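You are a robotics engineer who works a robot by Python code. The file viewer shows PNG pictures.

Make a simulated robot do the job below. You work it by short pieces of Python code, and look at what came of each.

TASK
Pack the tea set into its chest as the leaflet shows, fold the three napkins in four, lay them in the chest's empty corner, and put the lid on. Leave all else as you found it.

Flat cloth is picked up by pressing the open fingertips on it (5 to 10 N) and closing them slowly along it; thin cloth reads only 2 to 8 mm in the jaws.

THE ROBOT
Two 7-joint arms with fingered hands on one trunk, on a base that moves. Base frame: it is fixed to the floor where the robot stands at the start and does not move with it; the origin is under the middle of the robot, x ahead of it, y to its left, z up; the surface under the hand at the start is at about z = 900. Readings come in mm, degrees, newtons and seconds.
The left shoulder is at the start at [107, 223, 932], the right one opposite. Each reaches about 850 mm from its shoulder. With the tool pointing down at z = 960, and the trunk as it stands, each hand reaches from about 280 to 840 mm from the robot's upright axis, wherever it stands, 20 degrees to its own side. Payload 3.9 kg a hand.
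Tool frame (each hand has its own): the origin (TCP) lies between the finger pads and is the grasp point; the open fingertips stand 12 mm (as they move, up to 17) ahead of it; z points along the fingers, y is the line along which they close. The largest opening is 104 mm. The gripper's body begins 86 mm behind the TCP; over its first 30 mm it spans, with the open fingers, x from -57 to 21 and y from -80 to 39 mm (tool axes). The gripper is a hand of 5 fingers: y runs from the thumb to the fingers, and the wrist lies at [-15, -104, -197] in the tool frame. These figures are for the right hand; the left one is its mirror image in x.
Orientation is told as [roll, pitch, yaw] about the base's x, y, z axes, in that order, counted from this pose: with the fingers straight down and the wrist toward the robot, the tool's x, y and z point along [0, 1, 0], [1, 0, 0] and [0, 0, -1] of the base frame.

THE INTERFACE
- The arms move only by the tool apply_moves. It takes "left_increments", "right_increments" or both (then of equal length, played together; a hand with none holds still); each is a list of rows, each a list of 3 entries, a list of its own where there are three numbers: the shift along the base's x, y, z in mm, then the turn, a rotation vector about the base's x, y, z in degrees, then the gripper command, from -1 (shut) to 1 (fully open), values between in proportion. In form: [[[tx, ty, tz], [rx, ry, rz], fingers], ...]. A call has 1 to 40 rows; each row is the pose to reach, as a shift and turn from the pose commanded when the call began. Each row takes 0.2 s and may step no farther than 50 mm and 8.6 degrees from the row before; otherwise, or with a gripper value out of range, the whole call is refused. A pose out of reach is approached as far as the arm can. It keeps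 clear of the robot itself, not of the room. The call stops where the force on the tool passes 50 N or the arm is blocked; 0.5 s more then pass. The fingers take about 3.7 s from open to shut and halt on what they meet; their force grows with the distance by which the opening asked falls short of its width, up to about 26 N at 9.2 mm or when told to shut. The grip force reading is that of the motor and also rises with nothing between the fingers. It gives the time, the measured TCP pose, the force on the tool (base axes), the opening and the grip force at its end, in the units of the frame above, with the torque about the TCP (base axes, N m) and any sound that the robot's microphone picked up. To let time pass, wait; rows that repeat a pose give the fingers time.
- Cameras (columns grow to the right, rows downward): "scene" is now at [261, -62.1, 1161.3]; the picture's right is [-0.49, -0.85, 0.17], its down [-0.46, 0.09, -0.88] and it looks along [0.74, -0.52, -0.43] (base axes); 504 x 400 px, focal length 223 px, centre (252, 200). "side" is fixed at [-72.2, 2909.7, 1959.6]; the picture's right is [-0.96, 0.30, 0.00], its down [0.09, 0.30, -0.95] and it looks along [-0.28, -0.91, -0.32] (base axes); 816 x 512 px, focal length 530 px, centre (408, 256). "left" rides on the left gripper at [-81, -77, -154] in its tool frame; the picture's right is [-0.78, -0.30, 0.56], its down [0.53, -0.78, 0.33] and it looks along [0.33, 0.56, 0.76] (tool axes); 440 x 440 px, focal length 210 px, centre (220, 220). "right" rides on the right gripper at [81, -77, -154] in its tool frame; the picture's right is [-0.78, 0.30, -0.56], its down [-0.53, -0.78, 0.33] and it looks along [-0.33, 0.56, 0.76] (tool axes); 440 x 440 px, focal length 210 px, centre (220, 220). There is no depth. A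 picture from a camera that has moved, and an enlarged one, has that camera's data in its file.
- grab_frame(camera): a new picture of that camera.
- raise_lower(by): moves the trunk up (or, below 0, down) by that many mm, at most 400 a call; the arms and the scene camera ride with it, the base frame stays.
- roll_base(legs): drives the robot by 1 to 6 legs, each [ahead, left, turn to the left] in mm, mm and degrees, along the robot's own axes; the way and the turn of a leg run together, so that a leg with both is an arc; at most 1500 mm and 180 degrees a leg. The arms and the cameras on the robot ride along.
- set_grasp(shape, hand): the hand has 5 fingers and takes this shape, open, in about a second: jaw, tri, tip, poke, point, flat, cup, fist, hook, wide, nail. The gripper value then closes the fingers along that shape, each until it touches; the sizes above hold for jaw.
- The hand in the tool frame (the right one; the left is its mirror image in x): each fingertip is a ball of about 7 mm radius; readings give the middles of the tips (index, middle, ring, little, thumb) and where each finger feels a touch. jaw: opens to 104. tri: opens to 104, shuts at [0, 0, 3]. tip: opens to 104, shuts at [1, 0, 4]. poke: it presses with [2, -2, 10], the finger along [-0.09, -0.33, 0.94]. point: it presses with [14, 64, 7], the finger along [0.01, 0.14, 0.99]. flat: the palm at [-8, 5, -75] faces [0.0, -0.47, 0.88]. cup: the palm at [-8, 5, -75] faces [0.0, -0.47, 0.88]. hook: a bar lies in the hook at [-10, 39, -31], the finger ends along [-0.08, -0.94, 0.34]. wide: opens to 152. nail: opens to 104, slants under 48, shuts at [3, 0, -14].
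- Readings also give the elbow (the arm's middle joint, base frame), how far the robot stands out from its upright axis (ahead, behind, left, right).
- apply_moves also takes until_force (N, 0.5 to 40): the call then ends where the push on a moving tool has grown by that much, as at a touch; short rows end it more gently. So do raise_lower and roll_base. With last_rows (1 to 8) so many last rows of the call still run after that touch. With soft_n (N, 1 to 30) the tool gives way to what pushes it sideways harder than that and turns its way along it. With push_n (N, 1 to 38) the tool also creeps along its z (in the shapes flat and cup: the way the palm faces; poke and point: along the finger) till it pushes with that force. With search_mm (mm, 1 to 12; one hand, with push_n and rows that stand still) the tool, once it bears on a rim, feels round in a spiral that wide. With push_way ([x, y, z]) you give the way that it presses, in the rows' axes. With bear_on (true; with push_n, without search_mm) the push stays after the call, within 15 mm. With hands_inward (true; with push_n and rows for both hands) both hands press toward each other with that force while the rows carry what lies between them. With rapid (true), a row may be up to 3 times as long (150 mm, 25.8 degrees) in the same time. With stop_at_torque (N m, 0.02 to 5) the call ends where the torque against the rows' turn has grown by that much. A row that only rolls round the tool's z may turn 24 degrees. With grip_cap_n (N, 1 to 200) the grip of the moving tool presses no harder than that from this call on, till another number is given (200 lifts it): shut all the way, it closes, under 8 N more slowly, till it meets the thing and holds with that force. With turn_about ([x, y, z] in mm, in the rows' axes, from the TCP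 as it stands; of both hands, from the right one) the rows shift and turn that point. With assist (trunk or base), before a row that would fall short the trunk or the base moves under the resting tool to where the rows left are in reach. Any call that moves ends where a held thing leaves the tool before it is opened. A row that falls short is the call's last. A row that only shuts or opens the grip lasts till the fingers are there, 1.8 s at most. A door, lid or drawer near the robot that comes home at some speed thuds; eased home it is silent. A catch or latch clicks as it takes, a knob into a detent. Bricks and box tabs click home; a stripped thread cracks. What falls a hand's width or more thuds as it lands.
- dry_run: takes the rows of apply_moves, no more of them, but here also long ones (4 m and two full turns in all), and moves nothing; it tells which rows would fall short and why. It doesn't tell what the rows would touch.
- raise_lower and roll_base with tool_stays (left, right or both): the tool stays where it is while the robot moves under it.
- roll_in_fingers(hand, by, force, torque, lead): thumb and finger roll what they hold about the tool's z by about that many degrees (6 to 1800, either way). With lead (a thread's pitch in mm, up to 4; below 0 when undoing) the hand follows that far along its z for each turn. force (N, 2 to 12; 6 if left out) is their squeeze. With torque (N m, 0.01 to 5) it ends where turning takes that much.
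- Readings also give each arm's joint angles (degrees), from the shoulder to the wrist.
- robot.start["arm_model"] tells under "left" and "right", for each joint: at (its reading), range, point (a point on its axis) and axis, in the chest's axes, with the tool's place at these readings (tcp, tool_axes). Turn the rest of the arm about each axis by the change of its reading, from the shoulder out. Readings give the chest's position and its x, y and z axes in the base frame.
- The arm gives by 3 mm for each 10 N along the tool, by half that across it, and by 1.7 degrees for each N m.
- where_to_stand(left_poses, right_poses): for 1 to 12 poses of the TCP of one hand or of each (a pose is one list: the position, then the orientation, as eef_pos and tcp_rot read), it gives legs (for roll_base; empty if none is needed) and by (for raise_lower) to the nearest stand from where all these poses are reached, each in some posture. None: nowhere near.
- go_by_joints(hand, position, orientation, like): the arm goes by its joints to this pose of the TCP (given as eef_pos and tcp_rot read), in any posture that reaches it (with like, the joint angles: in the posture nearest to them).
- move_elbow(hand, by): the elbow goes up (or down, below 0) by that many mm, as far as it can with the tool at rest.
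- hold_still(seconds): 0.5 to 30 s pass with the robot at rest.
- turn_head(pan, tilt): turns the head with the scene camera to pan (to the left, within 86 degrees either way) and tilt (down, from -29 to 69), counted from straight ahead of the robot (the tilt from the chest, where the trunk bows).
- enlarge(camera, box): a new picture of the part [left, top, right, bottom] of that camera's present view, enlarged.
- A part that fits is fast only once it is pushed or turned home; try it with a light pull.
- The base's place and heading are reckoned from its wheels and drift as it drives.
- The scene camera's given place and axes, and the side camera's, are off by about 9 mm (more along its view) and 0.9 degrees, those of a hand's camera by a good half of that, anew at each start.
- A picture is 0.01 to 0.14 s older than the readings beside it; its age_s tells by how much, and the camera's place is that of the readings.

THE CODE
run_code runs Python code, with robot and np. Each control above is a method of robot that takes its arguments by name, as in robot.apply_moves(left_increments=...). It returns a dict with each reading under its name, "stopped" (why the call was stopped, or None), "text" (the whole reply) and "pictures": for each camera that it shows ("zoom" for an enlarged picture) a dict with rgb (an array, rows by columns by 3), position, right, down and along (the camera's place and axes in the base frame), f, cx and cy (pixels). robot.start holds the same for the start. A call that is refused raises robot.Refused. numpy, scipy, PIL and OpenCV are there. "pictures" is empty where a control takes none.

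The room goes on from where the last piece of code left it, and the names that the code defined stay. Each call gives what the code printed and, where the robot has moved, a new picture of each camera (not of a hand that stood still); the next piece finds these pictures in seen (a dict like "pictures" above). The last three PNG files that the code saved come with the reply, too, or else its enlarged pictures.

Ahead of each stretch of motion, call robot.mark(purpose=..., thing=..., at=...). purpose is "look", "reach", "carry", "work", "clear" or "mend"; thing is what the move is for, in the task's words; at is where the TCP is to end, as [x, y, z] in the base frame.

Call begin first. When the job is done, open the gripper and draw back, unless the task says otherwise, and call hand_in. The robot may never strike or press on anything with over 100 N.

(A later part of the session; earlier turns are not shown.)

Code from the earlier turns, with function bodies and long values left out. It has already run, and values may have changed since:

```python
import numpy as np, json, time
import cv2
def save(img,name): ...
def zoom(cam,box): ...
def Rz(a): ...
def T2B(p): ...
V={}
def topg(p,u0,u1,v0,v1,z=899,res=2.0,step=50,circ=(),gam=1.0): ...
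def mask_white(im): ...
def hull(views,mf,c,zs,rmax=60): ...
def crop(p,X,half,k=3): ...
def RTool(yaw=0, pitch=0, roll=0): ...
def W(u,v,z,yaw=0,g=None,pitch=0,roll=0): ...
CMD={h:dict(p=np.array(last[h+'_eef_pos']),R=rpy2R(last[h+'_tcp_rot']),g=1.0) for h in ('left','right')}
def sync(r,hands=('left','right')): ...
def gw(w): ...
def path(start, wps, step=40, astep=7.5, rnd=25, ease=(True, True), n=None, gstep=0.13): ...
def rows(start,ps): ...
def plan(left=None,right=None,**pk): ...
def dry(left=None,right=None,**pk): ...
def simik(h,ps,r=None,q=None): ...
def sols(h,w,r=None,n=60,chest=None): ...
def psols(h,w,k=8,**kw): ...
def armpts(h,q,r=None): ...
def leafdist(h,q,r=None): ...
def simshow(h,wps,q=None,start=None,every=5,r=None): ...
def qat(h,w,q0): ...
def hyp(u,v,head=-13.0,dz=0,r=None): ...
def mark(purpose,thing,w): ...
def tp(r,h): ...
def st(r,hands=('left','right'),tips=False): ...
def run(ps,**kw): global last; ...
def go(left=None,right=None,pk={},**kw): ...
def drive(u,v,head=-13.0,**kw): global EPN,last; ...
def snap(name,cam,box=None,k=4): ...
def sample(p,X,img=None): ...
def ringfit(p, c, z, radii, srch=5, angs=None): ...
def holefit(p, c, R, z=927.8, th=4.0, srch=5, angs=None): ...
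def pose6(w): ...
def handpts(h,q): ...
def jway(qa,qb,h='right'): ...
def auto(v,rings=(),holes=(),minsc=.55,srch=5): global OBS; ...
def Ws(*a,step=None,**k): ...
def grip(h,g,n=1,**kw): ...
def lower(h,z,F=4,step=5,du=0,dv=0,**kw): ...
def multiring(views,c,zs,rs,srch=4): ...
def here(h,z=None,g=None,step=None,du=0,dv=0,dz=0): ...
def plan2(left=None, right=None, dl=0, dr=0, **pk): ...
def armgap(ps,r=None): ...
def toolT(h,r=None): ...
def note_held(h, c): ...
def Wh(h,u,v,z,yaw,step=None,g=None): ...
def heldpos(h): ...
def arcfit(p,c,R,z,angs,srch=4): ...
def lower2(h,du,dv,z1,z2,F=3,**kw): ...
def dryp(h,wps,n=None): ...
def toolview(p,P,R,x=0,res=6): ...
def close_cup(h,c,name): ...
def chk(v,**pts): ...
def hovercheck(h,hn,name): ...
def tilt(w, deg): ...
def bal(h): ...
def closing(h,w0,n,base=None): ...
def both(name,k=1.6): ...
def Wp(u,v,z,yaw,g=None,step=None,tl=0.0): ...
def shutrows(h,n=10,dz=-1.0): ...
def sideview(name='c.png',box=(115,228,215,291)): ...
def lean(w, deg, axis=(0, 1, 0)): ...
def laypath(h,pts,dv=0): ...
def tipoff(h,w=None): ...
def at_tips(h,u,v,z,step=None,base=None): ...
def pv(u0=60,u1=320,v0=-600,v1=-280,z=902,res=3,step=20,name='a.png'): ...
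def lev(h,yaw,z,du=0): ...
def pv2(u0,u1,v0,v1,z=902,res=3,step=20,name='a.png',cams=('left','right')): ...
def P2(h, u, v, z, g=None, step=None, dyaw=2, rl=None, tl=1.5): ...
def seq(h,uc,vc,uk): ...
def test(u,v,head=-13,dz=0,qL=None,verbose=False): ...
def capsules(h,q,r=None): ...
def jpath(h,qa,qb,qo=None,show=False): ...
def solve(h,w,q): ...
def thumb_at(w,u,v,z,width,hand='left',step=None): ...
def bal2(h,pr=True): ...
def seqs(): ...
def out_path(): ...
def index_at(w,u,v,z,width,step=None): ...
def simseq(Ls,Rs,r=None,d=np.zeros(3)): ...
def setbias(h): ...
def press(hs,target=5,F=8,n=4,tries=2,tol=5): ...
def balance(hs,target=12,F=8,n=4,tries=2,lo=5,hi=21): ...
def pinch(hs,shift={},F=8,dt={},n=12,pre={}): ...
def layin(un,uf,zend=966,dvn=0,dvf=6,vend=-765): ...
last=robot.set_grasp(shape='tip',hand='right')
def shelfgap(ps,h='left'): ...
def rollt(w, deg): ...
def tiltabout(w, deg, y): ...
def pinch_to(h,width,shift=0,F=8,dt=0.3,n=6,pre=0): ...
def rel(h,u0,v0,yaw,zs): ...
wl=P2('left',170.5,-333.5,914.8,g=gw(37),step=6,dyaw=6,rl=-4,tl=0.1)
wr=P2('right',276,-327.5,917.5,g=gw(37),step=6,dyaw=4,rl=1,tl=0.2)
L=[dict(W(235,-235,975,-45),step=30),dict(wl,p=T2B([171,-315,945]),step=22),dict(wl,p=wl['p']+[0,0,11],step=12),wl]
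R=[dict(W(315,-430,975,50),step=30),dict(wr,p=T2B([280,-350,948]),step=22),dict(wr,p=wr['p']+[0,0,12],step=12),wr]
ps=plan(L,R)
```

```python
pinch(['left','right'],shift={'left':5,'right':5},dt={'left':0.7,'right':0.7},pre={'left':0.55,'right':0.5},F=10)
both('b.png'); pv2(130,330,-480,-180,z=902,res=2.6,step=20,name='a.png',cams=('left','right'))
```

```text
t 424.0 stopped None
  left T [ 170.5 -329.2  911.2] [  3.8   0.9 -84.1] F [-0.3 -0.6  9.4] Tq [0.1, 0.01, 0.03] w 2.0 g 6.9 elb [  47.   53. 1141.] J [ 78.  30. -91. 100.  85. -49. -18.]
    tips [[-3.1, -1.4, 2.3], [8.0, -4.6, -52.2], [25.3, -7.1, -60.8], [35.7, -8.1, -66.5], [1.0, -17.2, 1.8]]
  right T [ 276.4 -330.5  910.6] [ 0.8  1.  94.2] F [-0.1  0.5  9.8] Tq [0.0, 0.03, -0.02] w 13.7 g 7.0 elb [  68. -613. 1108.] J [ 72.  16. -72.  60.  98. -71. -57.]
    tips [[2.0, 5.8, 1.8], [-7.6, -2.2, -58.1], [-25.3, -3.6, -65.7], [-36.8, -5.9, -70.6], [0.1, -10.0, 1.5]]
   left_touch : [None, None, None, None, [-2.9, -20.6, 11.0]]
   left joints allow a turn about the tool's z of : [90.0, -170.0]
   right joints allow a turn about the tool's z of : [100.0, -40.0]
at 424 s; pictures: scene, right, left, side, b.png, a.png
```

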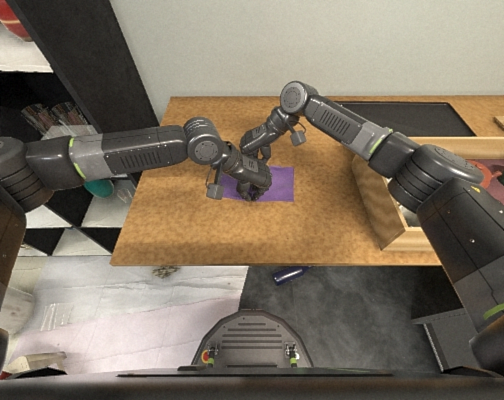

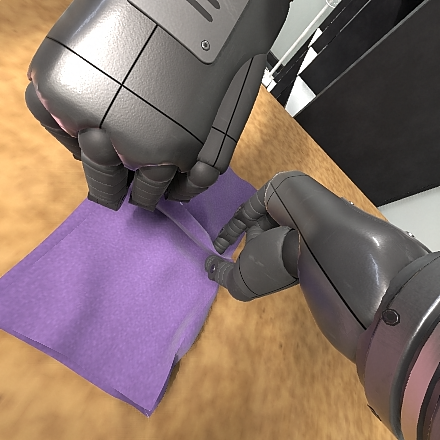

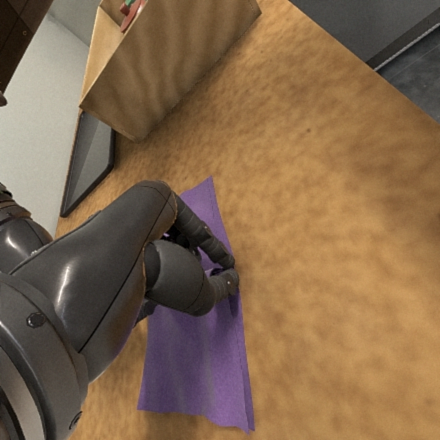

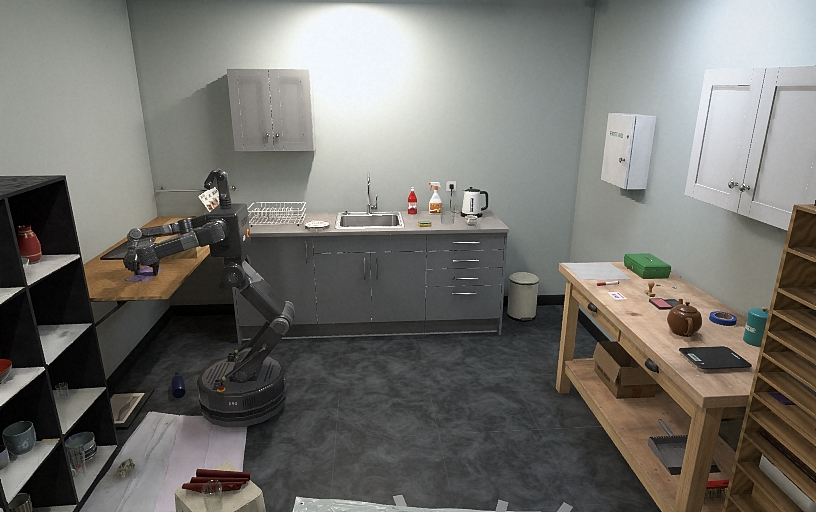

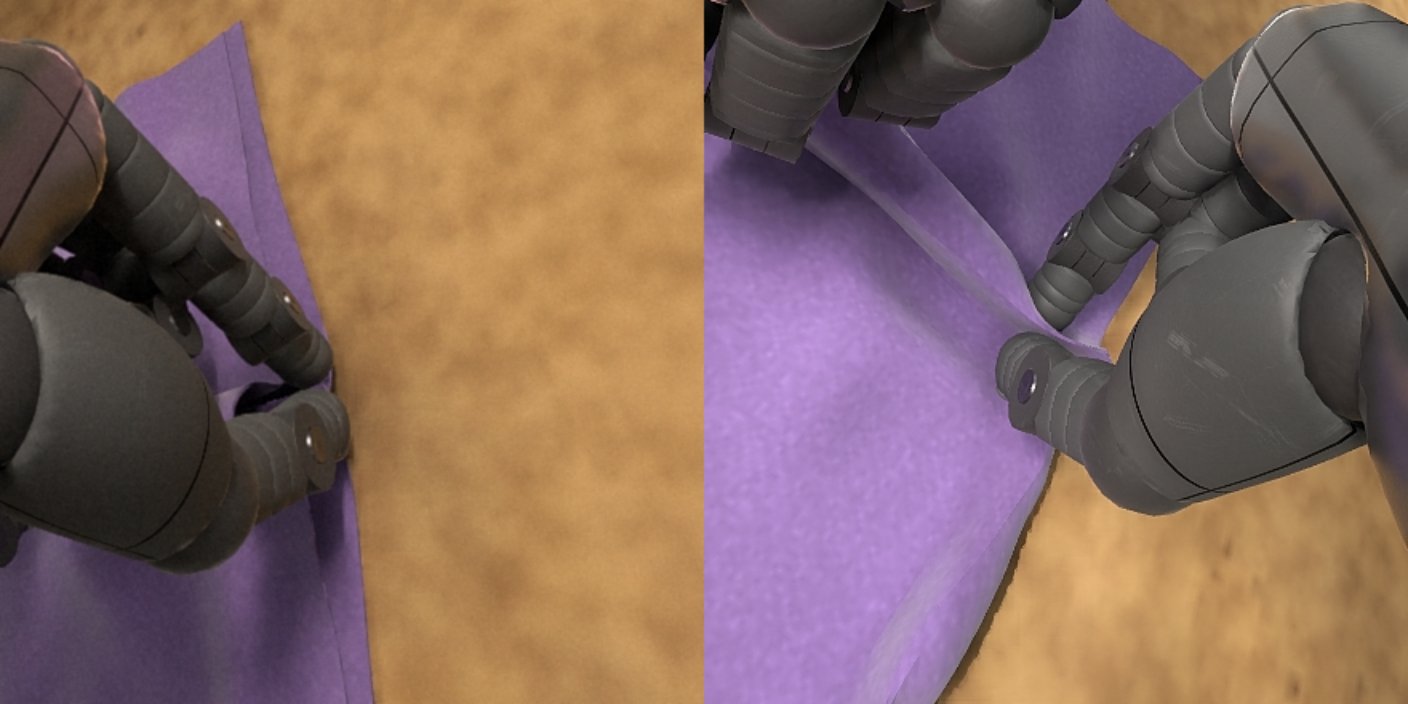

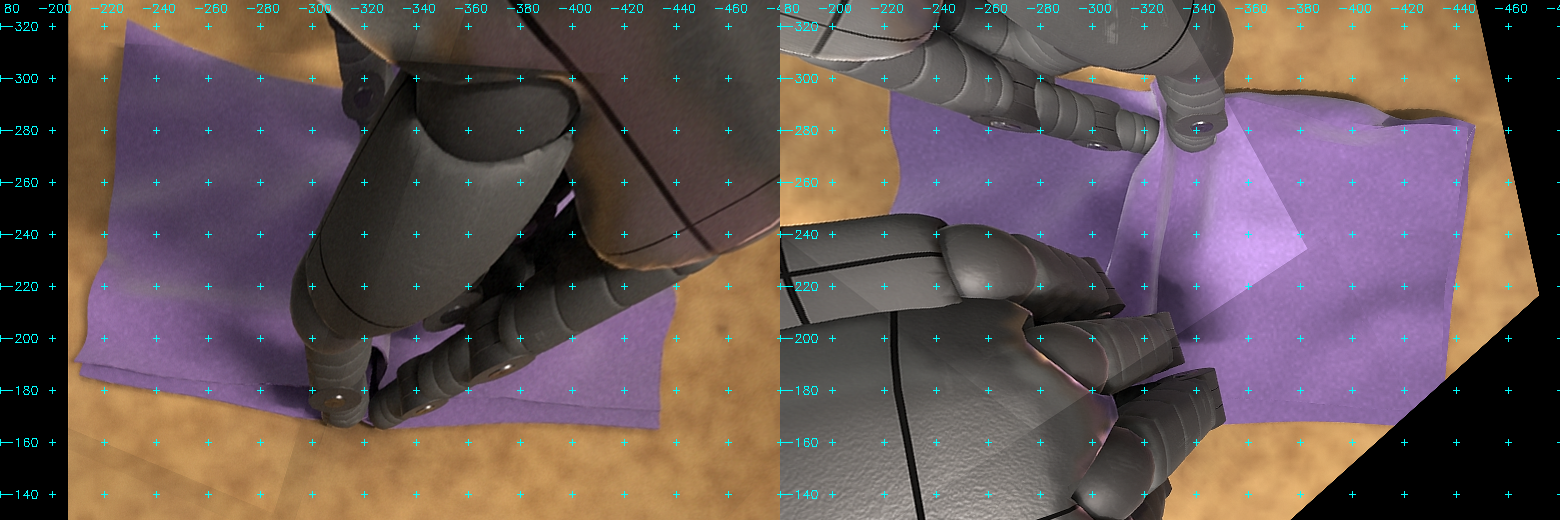

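```python
z=zoom('left',[195,235,270,310]); z2=zoom('scene',[220,160,300,224])
save(np.hstack([cv2.resize(z['rgb'],(800,800)),cv2.resize(z2['rgb'],(1000,800))]),'a.png')
```

```text
at 424 s; pictures: a.png
```

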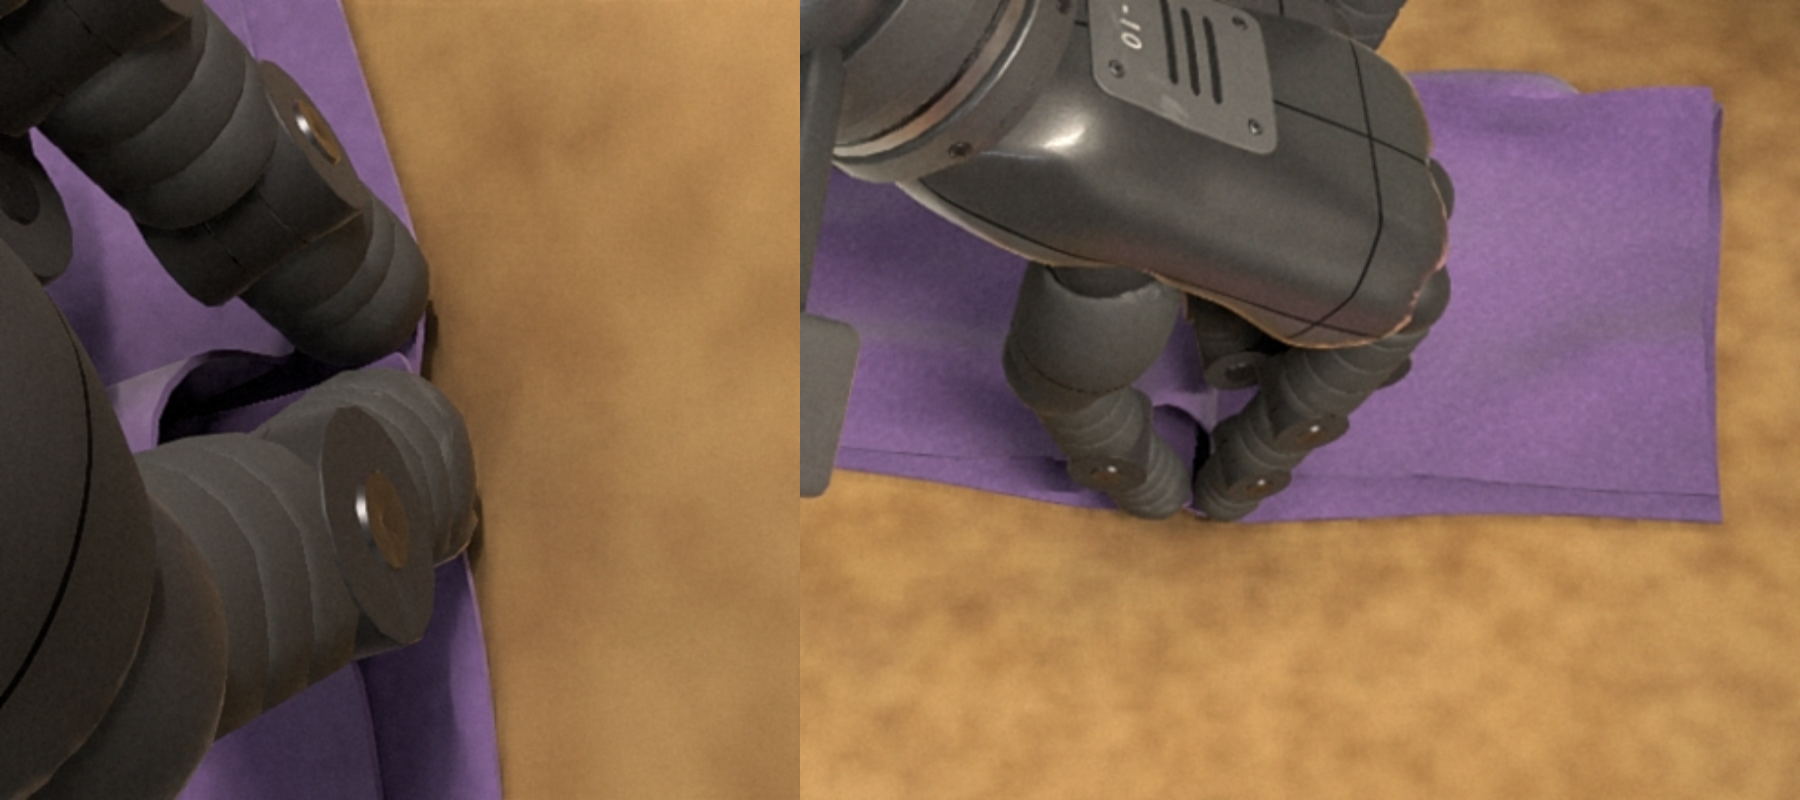

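```python
L=[here('left',dz=12,du=1,step=6),here('left',z=965,du=2.5,dv=-5,step=12)]
R=[here('right',dz=12,step=6),here('right',z=964,du=-0.5,dv=3,step=12)]
ps=plan(L,R); mark('work','purple napkin',L[-1]); run(ps,grip_cap_n=14); st(last,tips=True); both('b.png')
z2=zoom('scene',[190,130,320,230]); save(z2['rgb'],'a.png')
```

```text
!! ended off the aim None {'left': array([-0.3,  0.6, -4.6]), 'right': array([-0.1, -1.8, -7.2])}
t 426.6 stopped None
  left T [ 172.8 -333.6  960.4] [  3.6   1.  -84.1] F [ 0.   0.4 -0.1] Tq [-0.06, 0.01, 0.0] w 0.4 g 13.7 elb [  53.   52. 1163.] J [ 82.  30. -88. 102.  88. -54. -16.]
    tips [[-3.1, -1.4, 2.3], [8.7, -3.4, -58.8], [24.5, -5.3, -64.5], [37.3, -4.5, -70.7], [-0.6, -16.4, 1.5]]
  right T [ 275.8 -329.3  956.8] [ 1.   1.2 94.2] F [-0.1  0.3 -0.5] Tq [0.0, 0.0, 0.0] w 6.6 g 14.1 elb [  73. -616. 1128.] J [ 76.  16. -71.  63.  99. -75. -53.]
    tips [[5.2, 4.7, 3.0], [-7.6, -2.2, -58.1], [-25.3, -3.6, -65.7], [-36.8, -5.9, -70.6], [0.0, -8.2, 1.0]]
   left joints allow a turn about the tool's z of : [90.0, -170.0]
   right joints allow a turn about the tool's z of : [90.0, -40.0]
at 427 s; pictures: scene, right, left, side, b.png, a.png
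```

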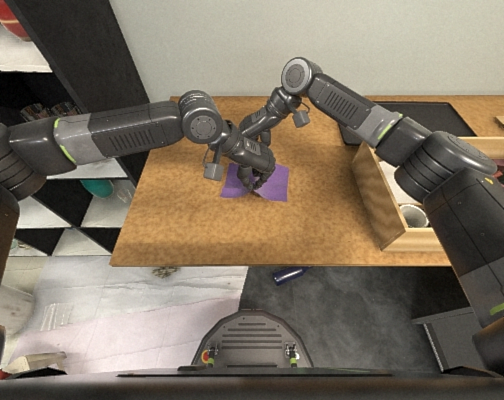

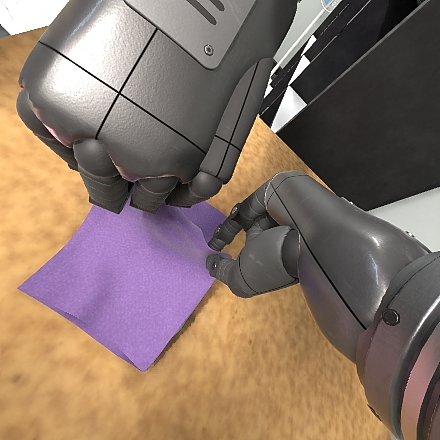

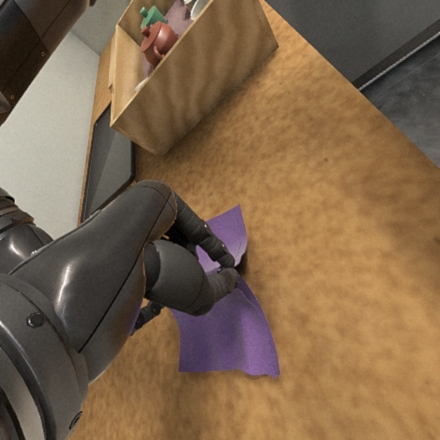

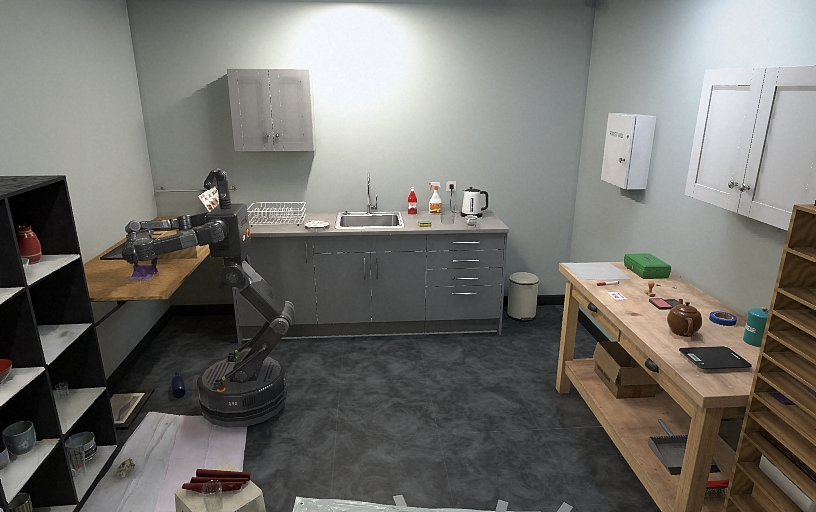

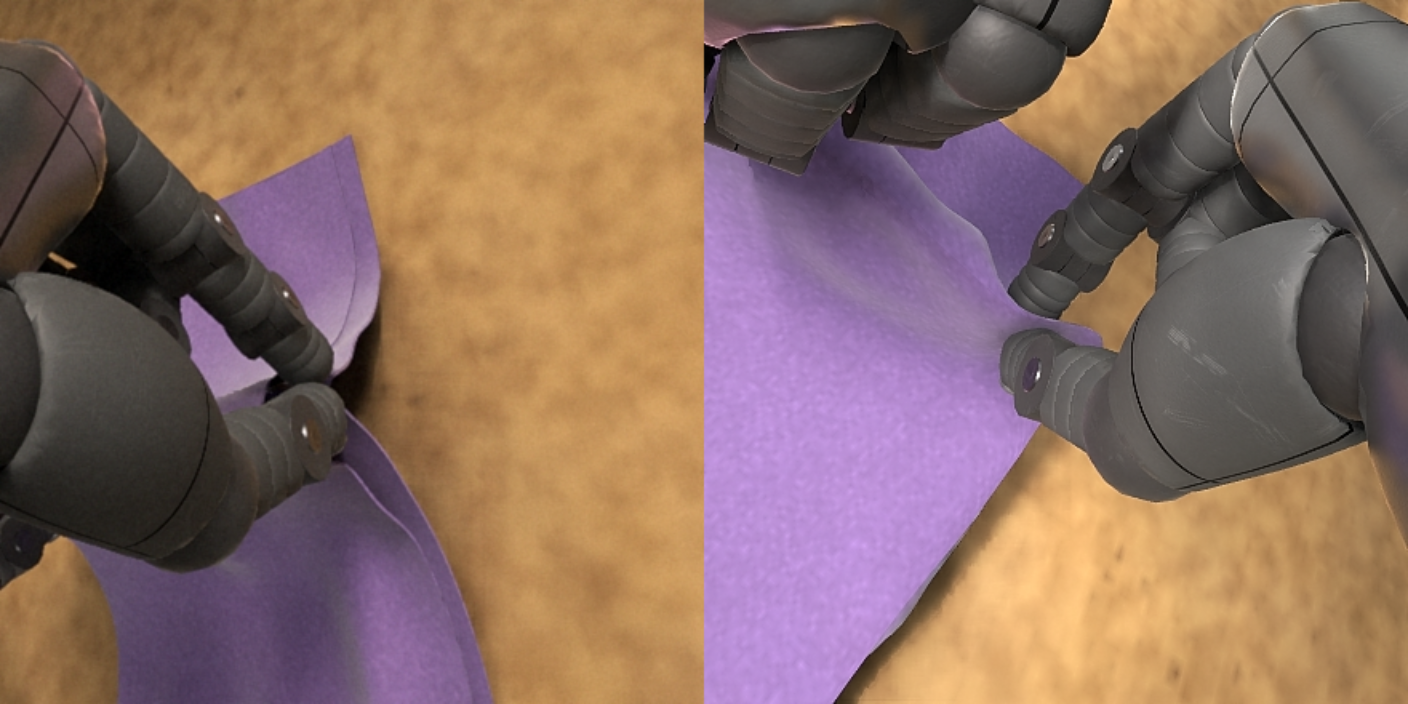

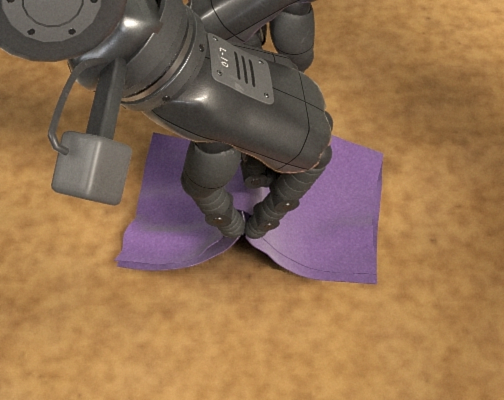

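```python
L=[P2('left',166,-341,1020,dyaw=3,rl=-4,tl=0.5,step=16),P2('left',159,-351,1092,dyaw=0,rl=-4,tl=0,step=18)]
R=[P2('right',269,-332,1019,dyaw=2,rl=1,tl=0.5,step=16),P2('right',262,-340,1091,dyaw=0,rl=1,tl=0,step=18)]
ps=plan(L,R); armgap(ps); mark('work','purple napkin',L[-1]); run(ps,grip_cap_n=14); st(last,tips=True); both('b.png')
z=zoom('scene',[190,100,330,230]); z2=zoom('side',(105,225,185,300)); save(np.hstack([cv2.resize(z['rgb'],(775,720)),cv2.resize(z2['rgb'],(768,720))]),'a.png')
```

```text
arm gap 54 {'left': 'err 0.4 leaf 908', 'right': 'err 0.3 leaf 625'}
t 429.1 stopped None
  left T [ 159.  -350.9 1092.1] [  4.3   0.2 -89.7] F [-0.1  0.4 -0.2] Tq [-0.07, 0.0, 0.01] w 0.4 g 14.2 elb [  62.   38. 1225.] J [ 94.  27. -79. 101. 102. -65. -18.]
    tips [[-3.1, -1.4, 2.3], [8.7, -3.4, -58.8], [24.5, -5.3, -64.5], [37.3, -4.5, -70.7], [-0.6, -16.4, 1.5]]
  right T [ 262.1 -340.2 1090.9] [ 1.1 -0.2 90.1] F [-0.1  0.1 -0.5] Tq [0.02, -0.03, 0.0] w 6.6 g 13.8 elb [  76. -637. 1190.] J [ 87.  20. -66.  70. 103. -82. -40.]
    tips [[5.2, 4.7, 3.0], [-7.6, -2.2, -58.1], [-25.3, -3.6, -65.7], [-36.8, -5.9, -70.6], [0.0, -8.2, 1.0]]
   left joints allow a turn about the tool's z of : [80.0, -200.0]
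   right joints allow a turn about the tool's z of : [90.0, -50.0]
at 430 s; pictures: scene, right, left, side, b.png, a.png
```

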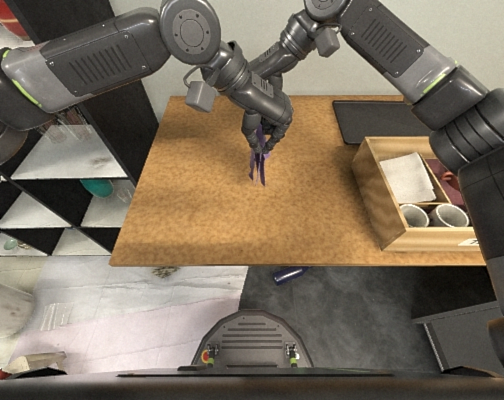

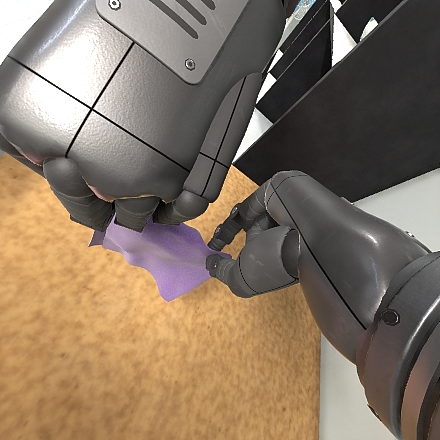

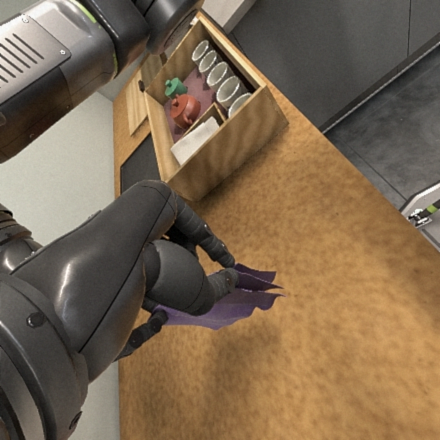

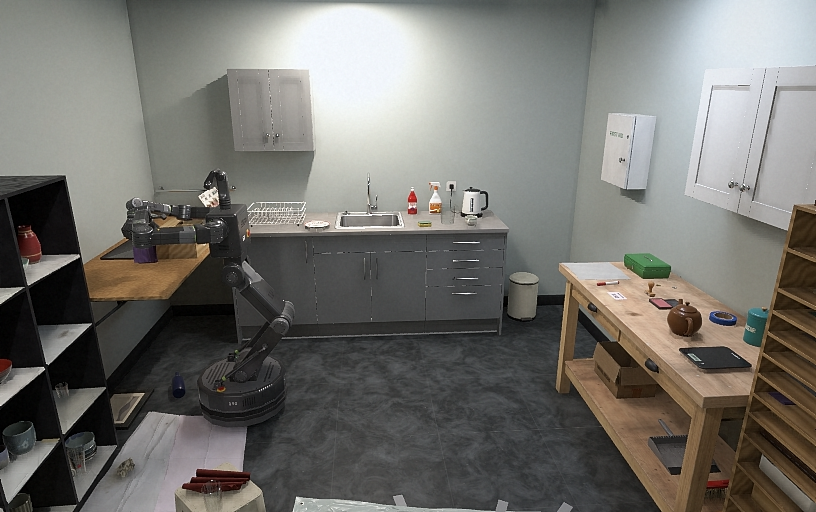

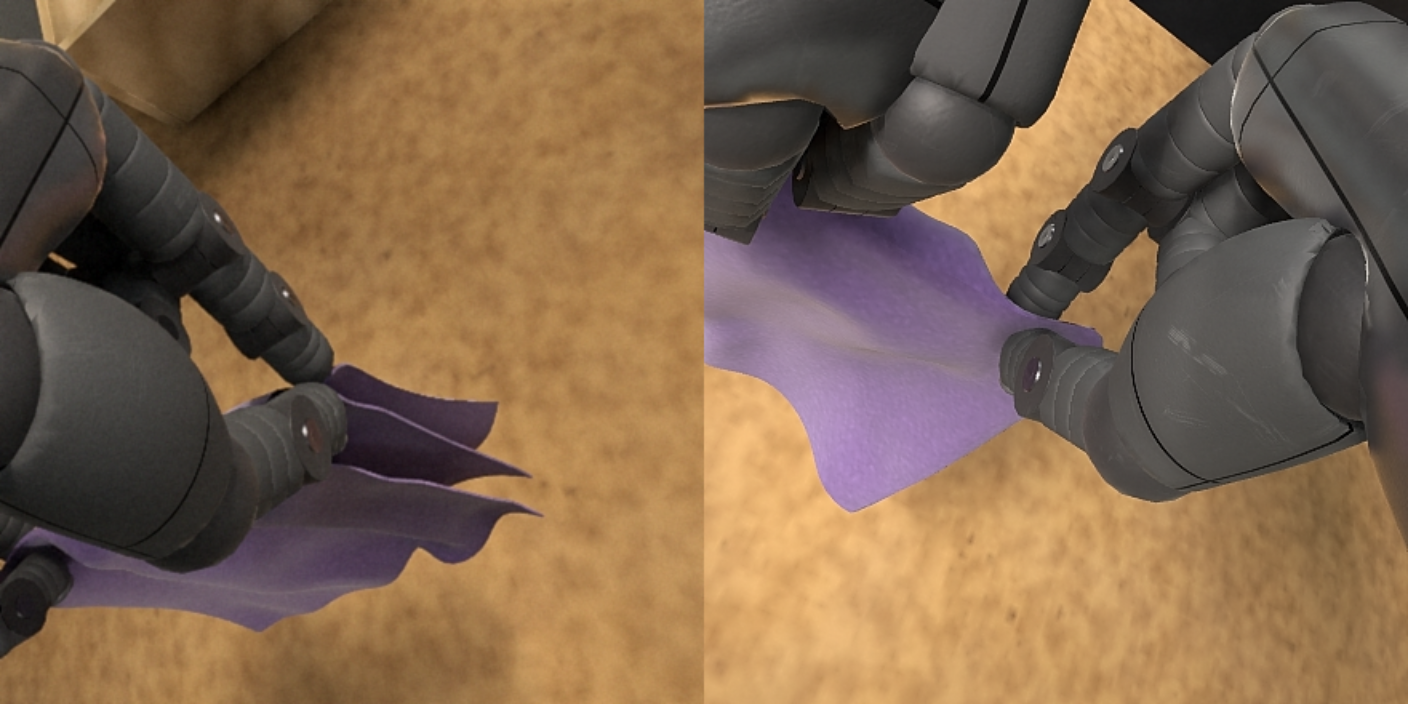

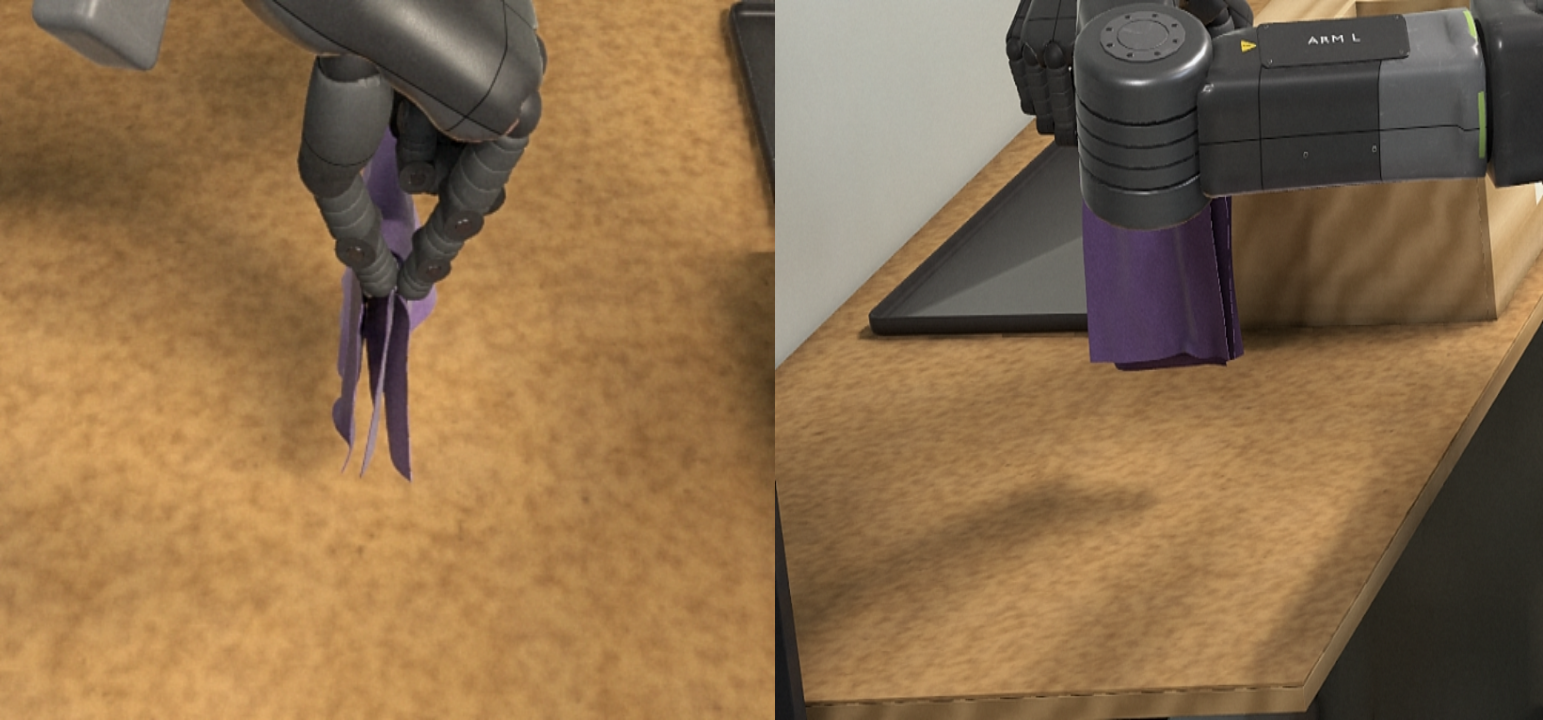

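```python
mark('carry','purple napkin',T2B([162,-559,1092])); drive(-250,-525); st(last,tips=True)
snap('q1s','scene',[200,60,504,300],4); save(topg(V['q1s'],0,340,-900,-560,z=1002.5,res=2.6,step=50),'a.png')
save(topg(V['q1s'],100,340,-840,-600,z=955,res=3.5,step=20),'b.png')
```

```text
base [-249.4 -521.7    0. ] -12.9 None
t 432.2 stopped None
  left T [ 164.9 -557.  1090.2] [  4.1  -0.1 -89.9] F [ 0.1  0.6 -0.2] Tq [-0.09, 0.05, 0.01] w 0.4 g 13.5 elb [  66. -173. 1226.] J [ 94.  27. -79. 101. 102. -65. -17.]
    tips [[-3.1, -1.4, 2.3], [8.7, -3.4, -58.8], [25.2, -5.1, -65.9], [37.3, -4.5, -70.7], [-0.6, -16.4, 1.5]]
  right T [ 267.8 -546.2 1089. ] [ 1.2 -0.2 90.3] F [-0.   0.2  0.2] Tq [-0.05, 0.0, 0.0] w 6.6 g 13.8 elb [  78. -850. 1189.] J [ 87.  21. -66.  72. 103. -82. -39.]
    tips [[5.2, 4.7, 3.0], [-7.6, -2.2, -58.1], [-25.3, -3.6, -65.7], [-36.8, -5.9, -70.6], [0.0, -8.2, 1.0]]
at 433 s; pictures: scene, right, left, side, a.png, b.png
```

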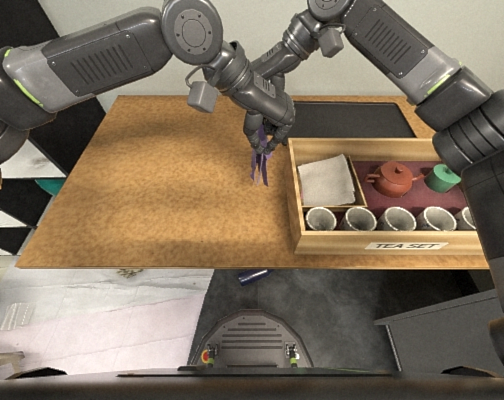

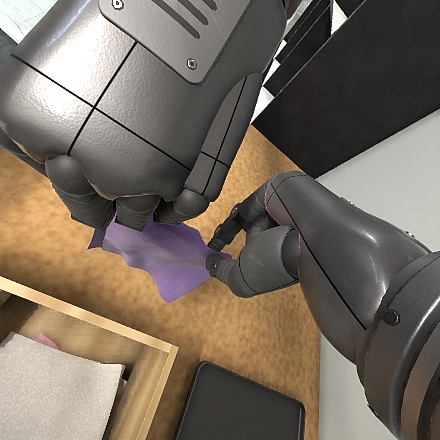

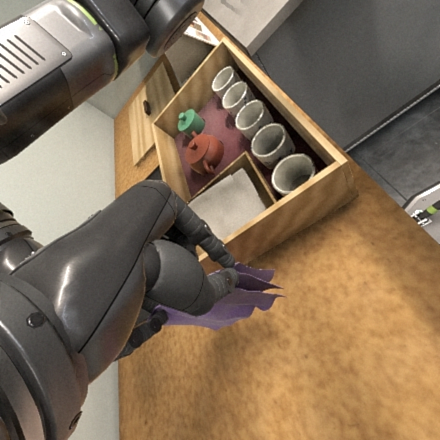

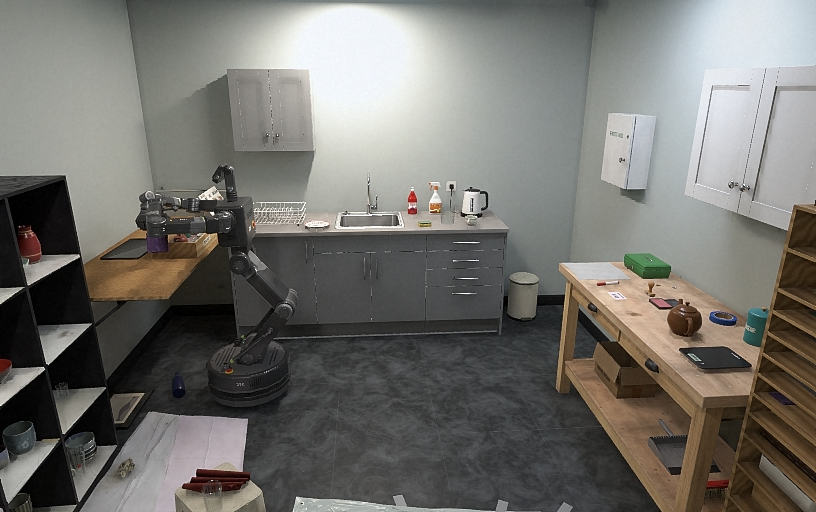

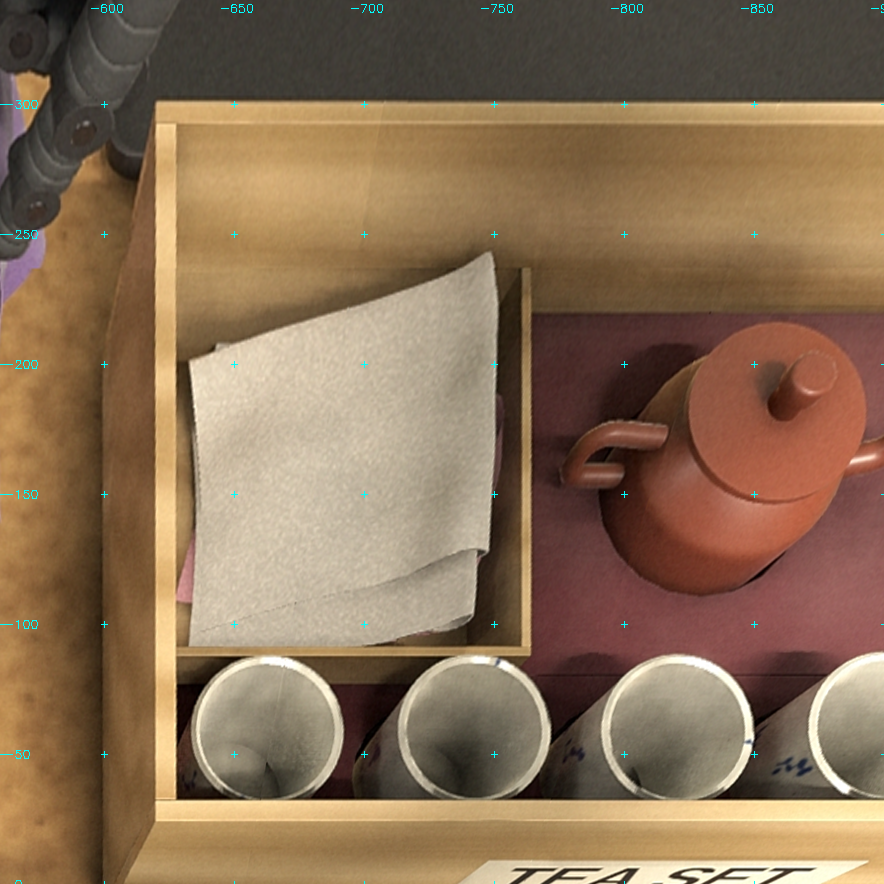

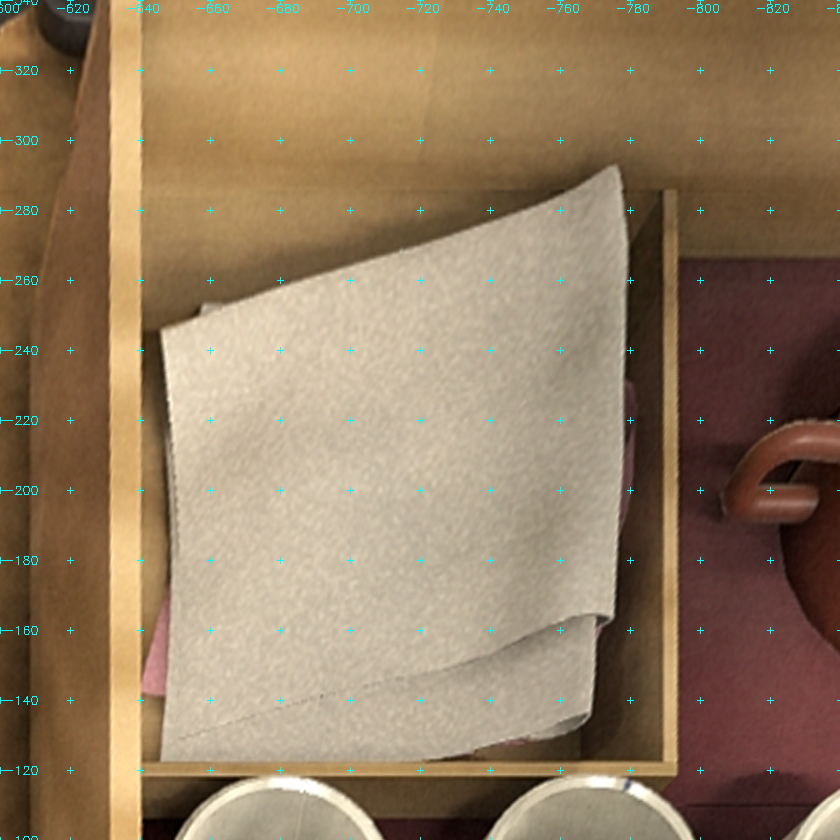

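```python
L,R=layin(157,260,zend=975,dvn=-3,dvf=8,vend=-760)
ps=plan(L,R); print(len(ps['left'])); armgap(ps)
mark('carry','purple napkin',L[-1]); run(ps,grip_cap_n=14); st(last,tips=True); both('b.png')
z=zoom('scene',[270,110,410,230]); save(cv2.resize(z['rgb'],None,fx=2,fy=2),'a.png')
```

```text
17
arm gap 31 {'left': 'err 0.4 leaf 501', 'right': 'err 0.5 leaf 308'}
!! ended off the aim None {'left': array([-2.6, -1.5,  2.3]), 'right': array([-2.8, -0.9,  3. ])}
t 437.5 stopped None
  left T [ 154.4 -764.5  977.3] [ 18.1  10.  -89.7] F [ 0.1  0.3 -0.3] Tq [-0.06, 0.03, -0.02] w 0.3 g 14.4 elb [  82. -391. 1200.] J [ 90. -12. -93.  78.  73. -60.  -3.]
    tips [[-3.1, -1.4, 2.3], [8.7, -3.4, -58.8], [25.2, -5.1, -65.9], [37.3, -4.5, -70.7], [-0.6, -16.4, 1.5]]
  right T [ 257.2 -752.9  978. ] [-12.8  -9.8  89.9] F [ 0.1  0.4 -0.5] Tq [-0.01, 0.0, -0.02] w 6.5 g 13.4 elb [  -49. -1006.  1115.] J [ 62.  54. -56.  88. 110. -68. -71.]
    tips [[5.2, 4.7, 3.0], [-7.6, -2.2, -58.1], [-25.3, -3.6, -65.7], [-36.8, -5.9, -70.6], [0.3, -7.7, 1.7]]
   left joints allow a turn about the tool's z of : [40.0, -70.0]
   right joints allow a turn about the tool's z of : [80.0, -120.0]
at 438 s; pictures: scene, right, left, side, b.png, a.png
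```

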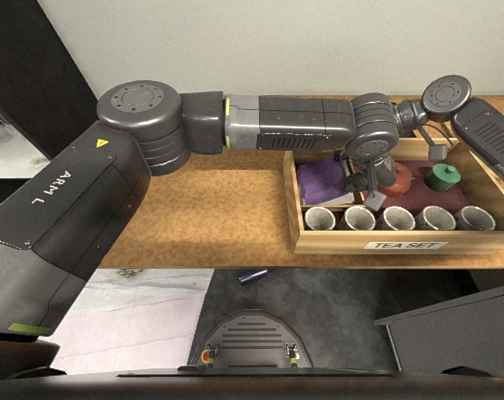

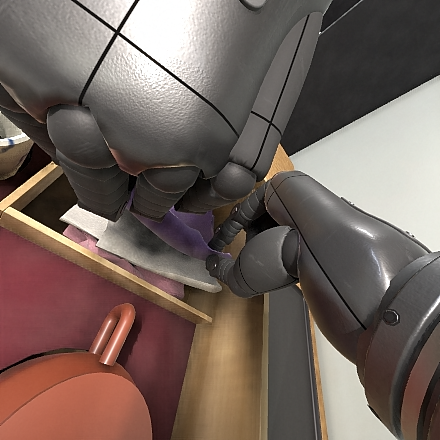

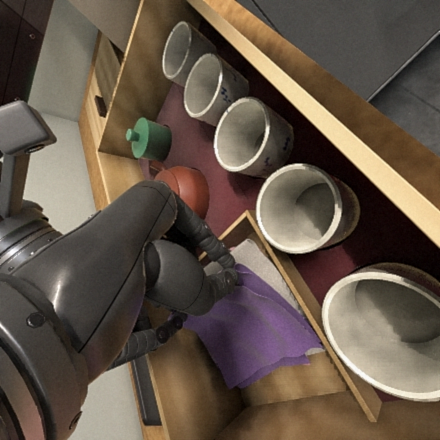

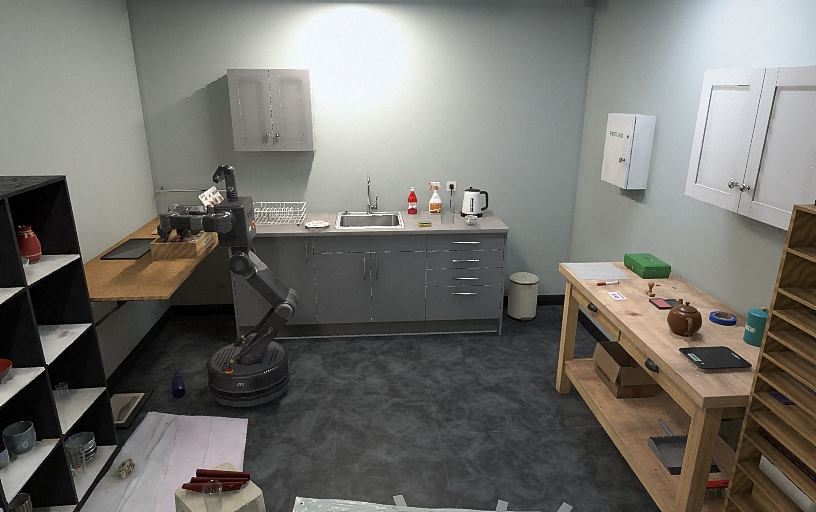

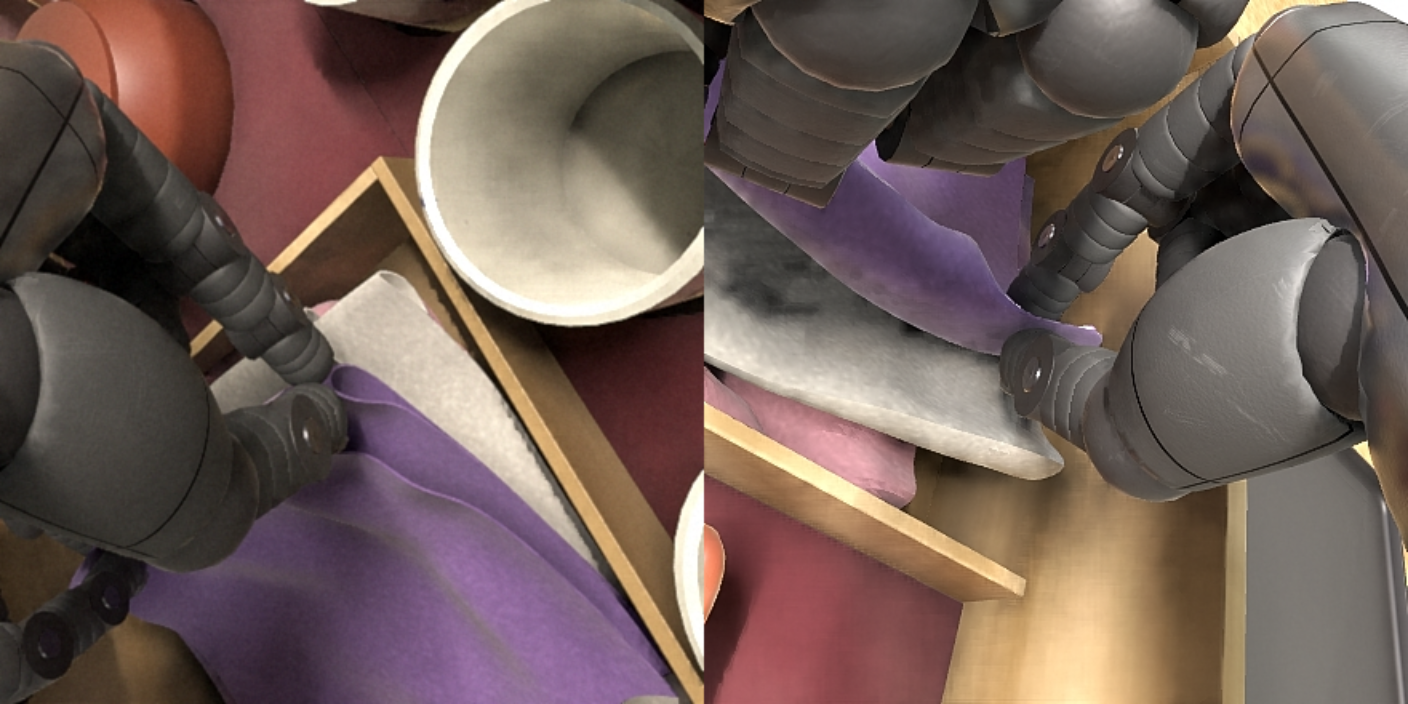

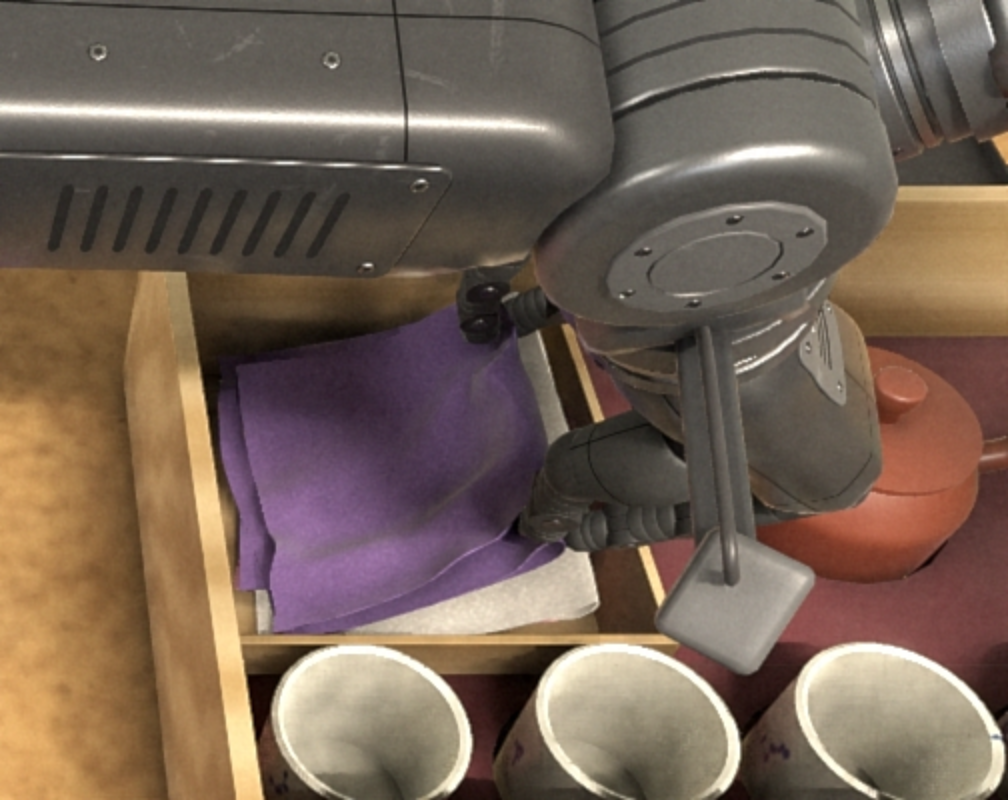

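```python
L=[here('left',dz=-10,dv=-3,step=6),here('left',dz=-11,dv=-5,g=gw(17),step=6),here('left',dz=14,dv=-7,step=12),dict(P2('left',150,-755,1075,dyaw=0,rl=-12,tl=0,step=22),g=gw(20))]
R=[here('right',dz=-5,dv=-4,step=6),here('right',dz=-6,dv=-6,g=gw(17),step=6),here('right',dz=16,dv=-8,step=12),dict(P2('right',268,-770,1075,dyaw=0,rl=-7,tl=0,step=22),g=gw(20))]
ps=plan(L,R); print(len(ps['left'])); armgap(ps)
mark('clear','purple napkin',L[-1]); run(ps); st(last,tips=True)
z=zoom('scene',[270,110,410,230]); save(cv2.resize(z['rgb'],None,fx=2,fy=2),'a.png')
snap('q2l','left',None,3); snap('q2r','right',None,3); save(V['q2l']['rgb'],'b.png'); save(V['q2r']['rgb'],'c.png')
```

```text
12
arm gap 33 {'left': 'err 0.5 leaf 493', 'right': 'err 0.2 leaf 305'}
t 440.8 stopped None
  left T [ 149.8 -754.2 1074.4] [ 12.1   0.  -90.4] F [-0.1  0.3  0. ] Tq [-0.04, 0.01, 0.0] w 20.8 g 0.1 elb [  88. -347. 1246.] J [ 98.  -4. -86.  83.  87. -57.  -5.]
    tips [[-0.2, 15.9, 4.2], [7.2, -2.8, -46.7], [24.4, -6.7, -56.2], [35.9, -8.8, -62.2], [0.2, -17.5, 3.0]]
  right T [ 268.1 -770.9 1073.8] [-7.1 -0.4 90. ] F [ 0.  -0.1 -0.2] Tq [0.04, -0.02, -0.01] w 19.7 g 0.0 elb [  -6. -984. 1170.] J [ 80.  48. -58.  79. 107. -87. -61.]
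    tips [[0.2, 17.5, 4.0], [-8.7, -3.6, -47.3], [-24.8, -7.0, -55.5], [-36.2, -8.8, -61.9], [0.2, -18.2, 2.8]]
   left joints allow a turn about the tool's z of : [60.0, -90.0]
   right joints allow a turn about the tool's z of : [100.0, -110.0]
at 441 s; pictures: scene, right, left, side, a.png, b.png, c.png
```

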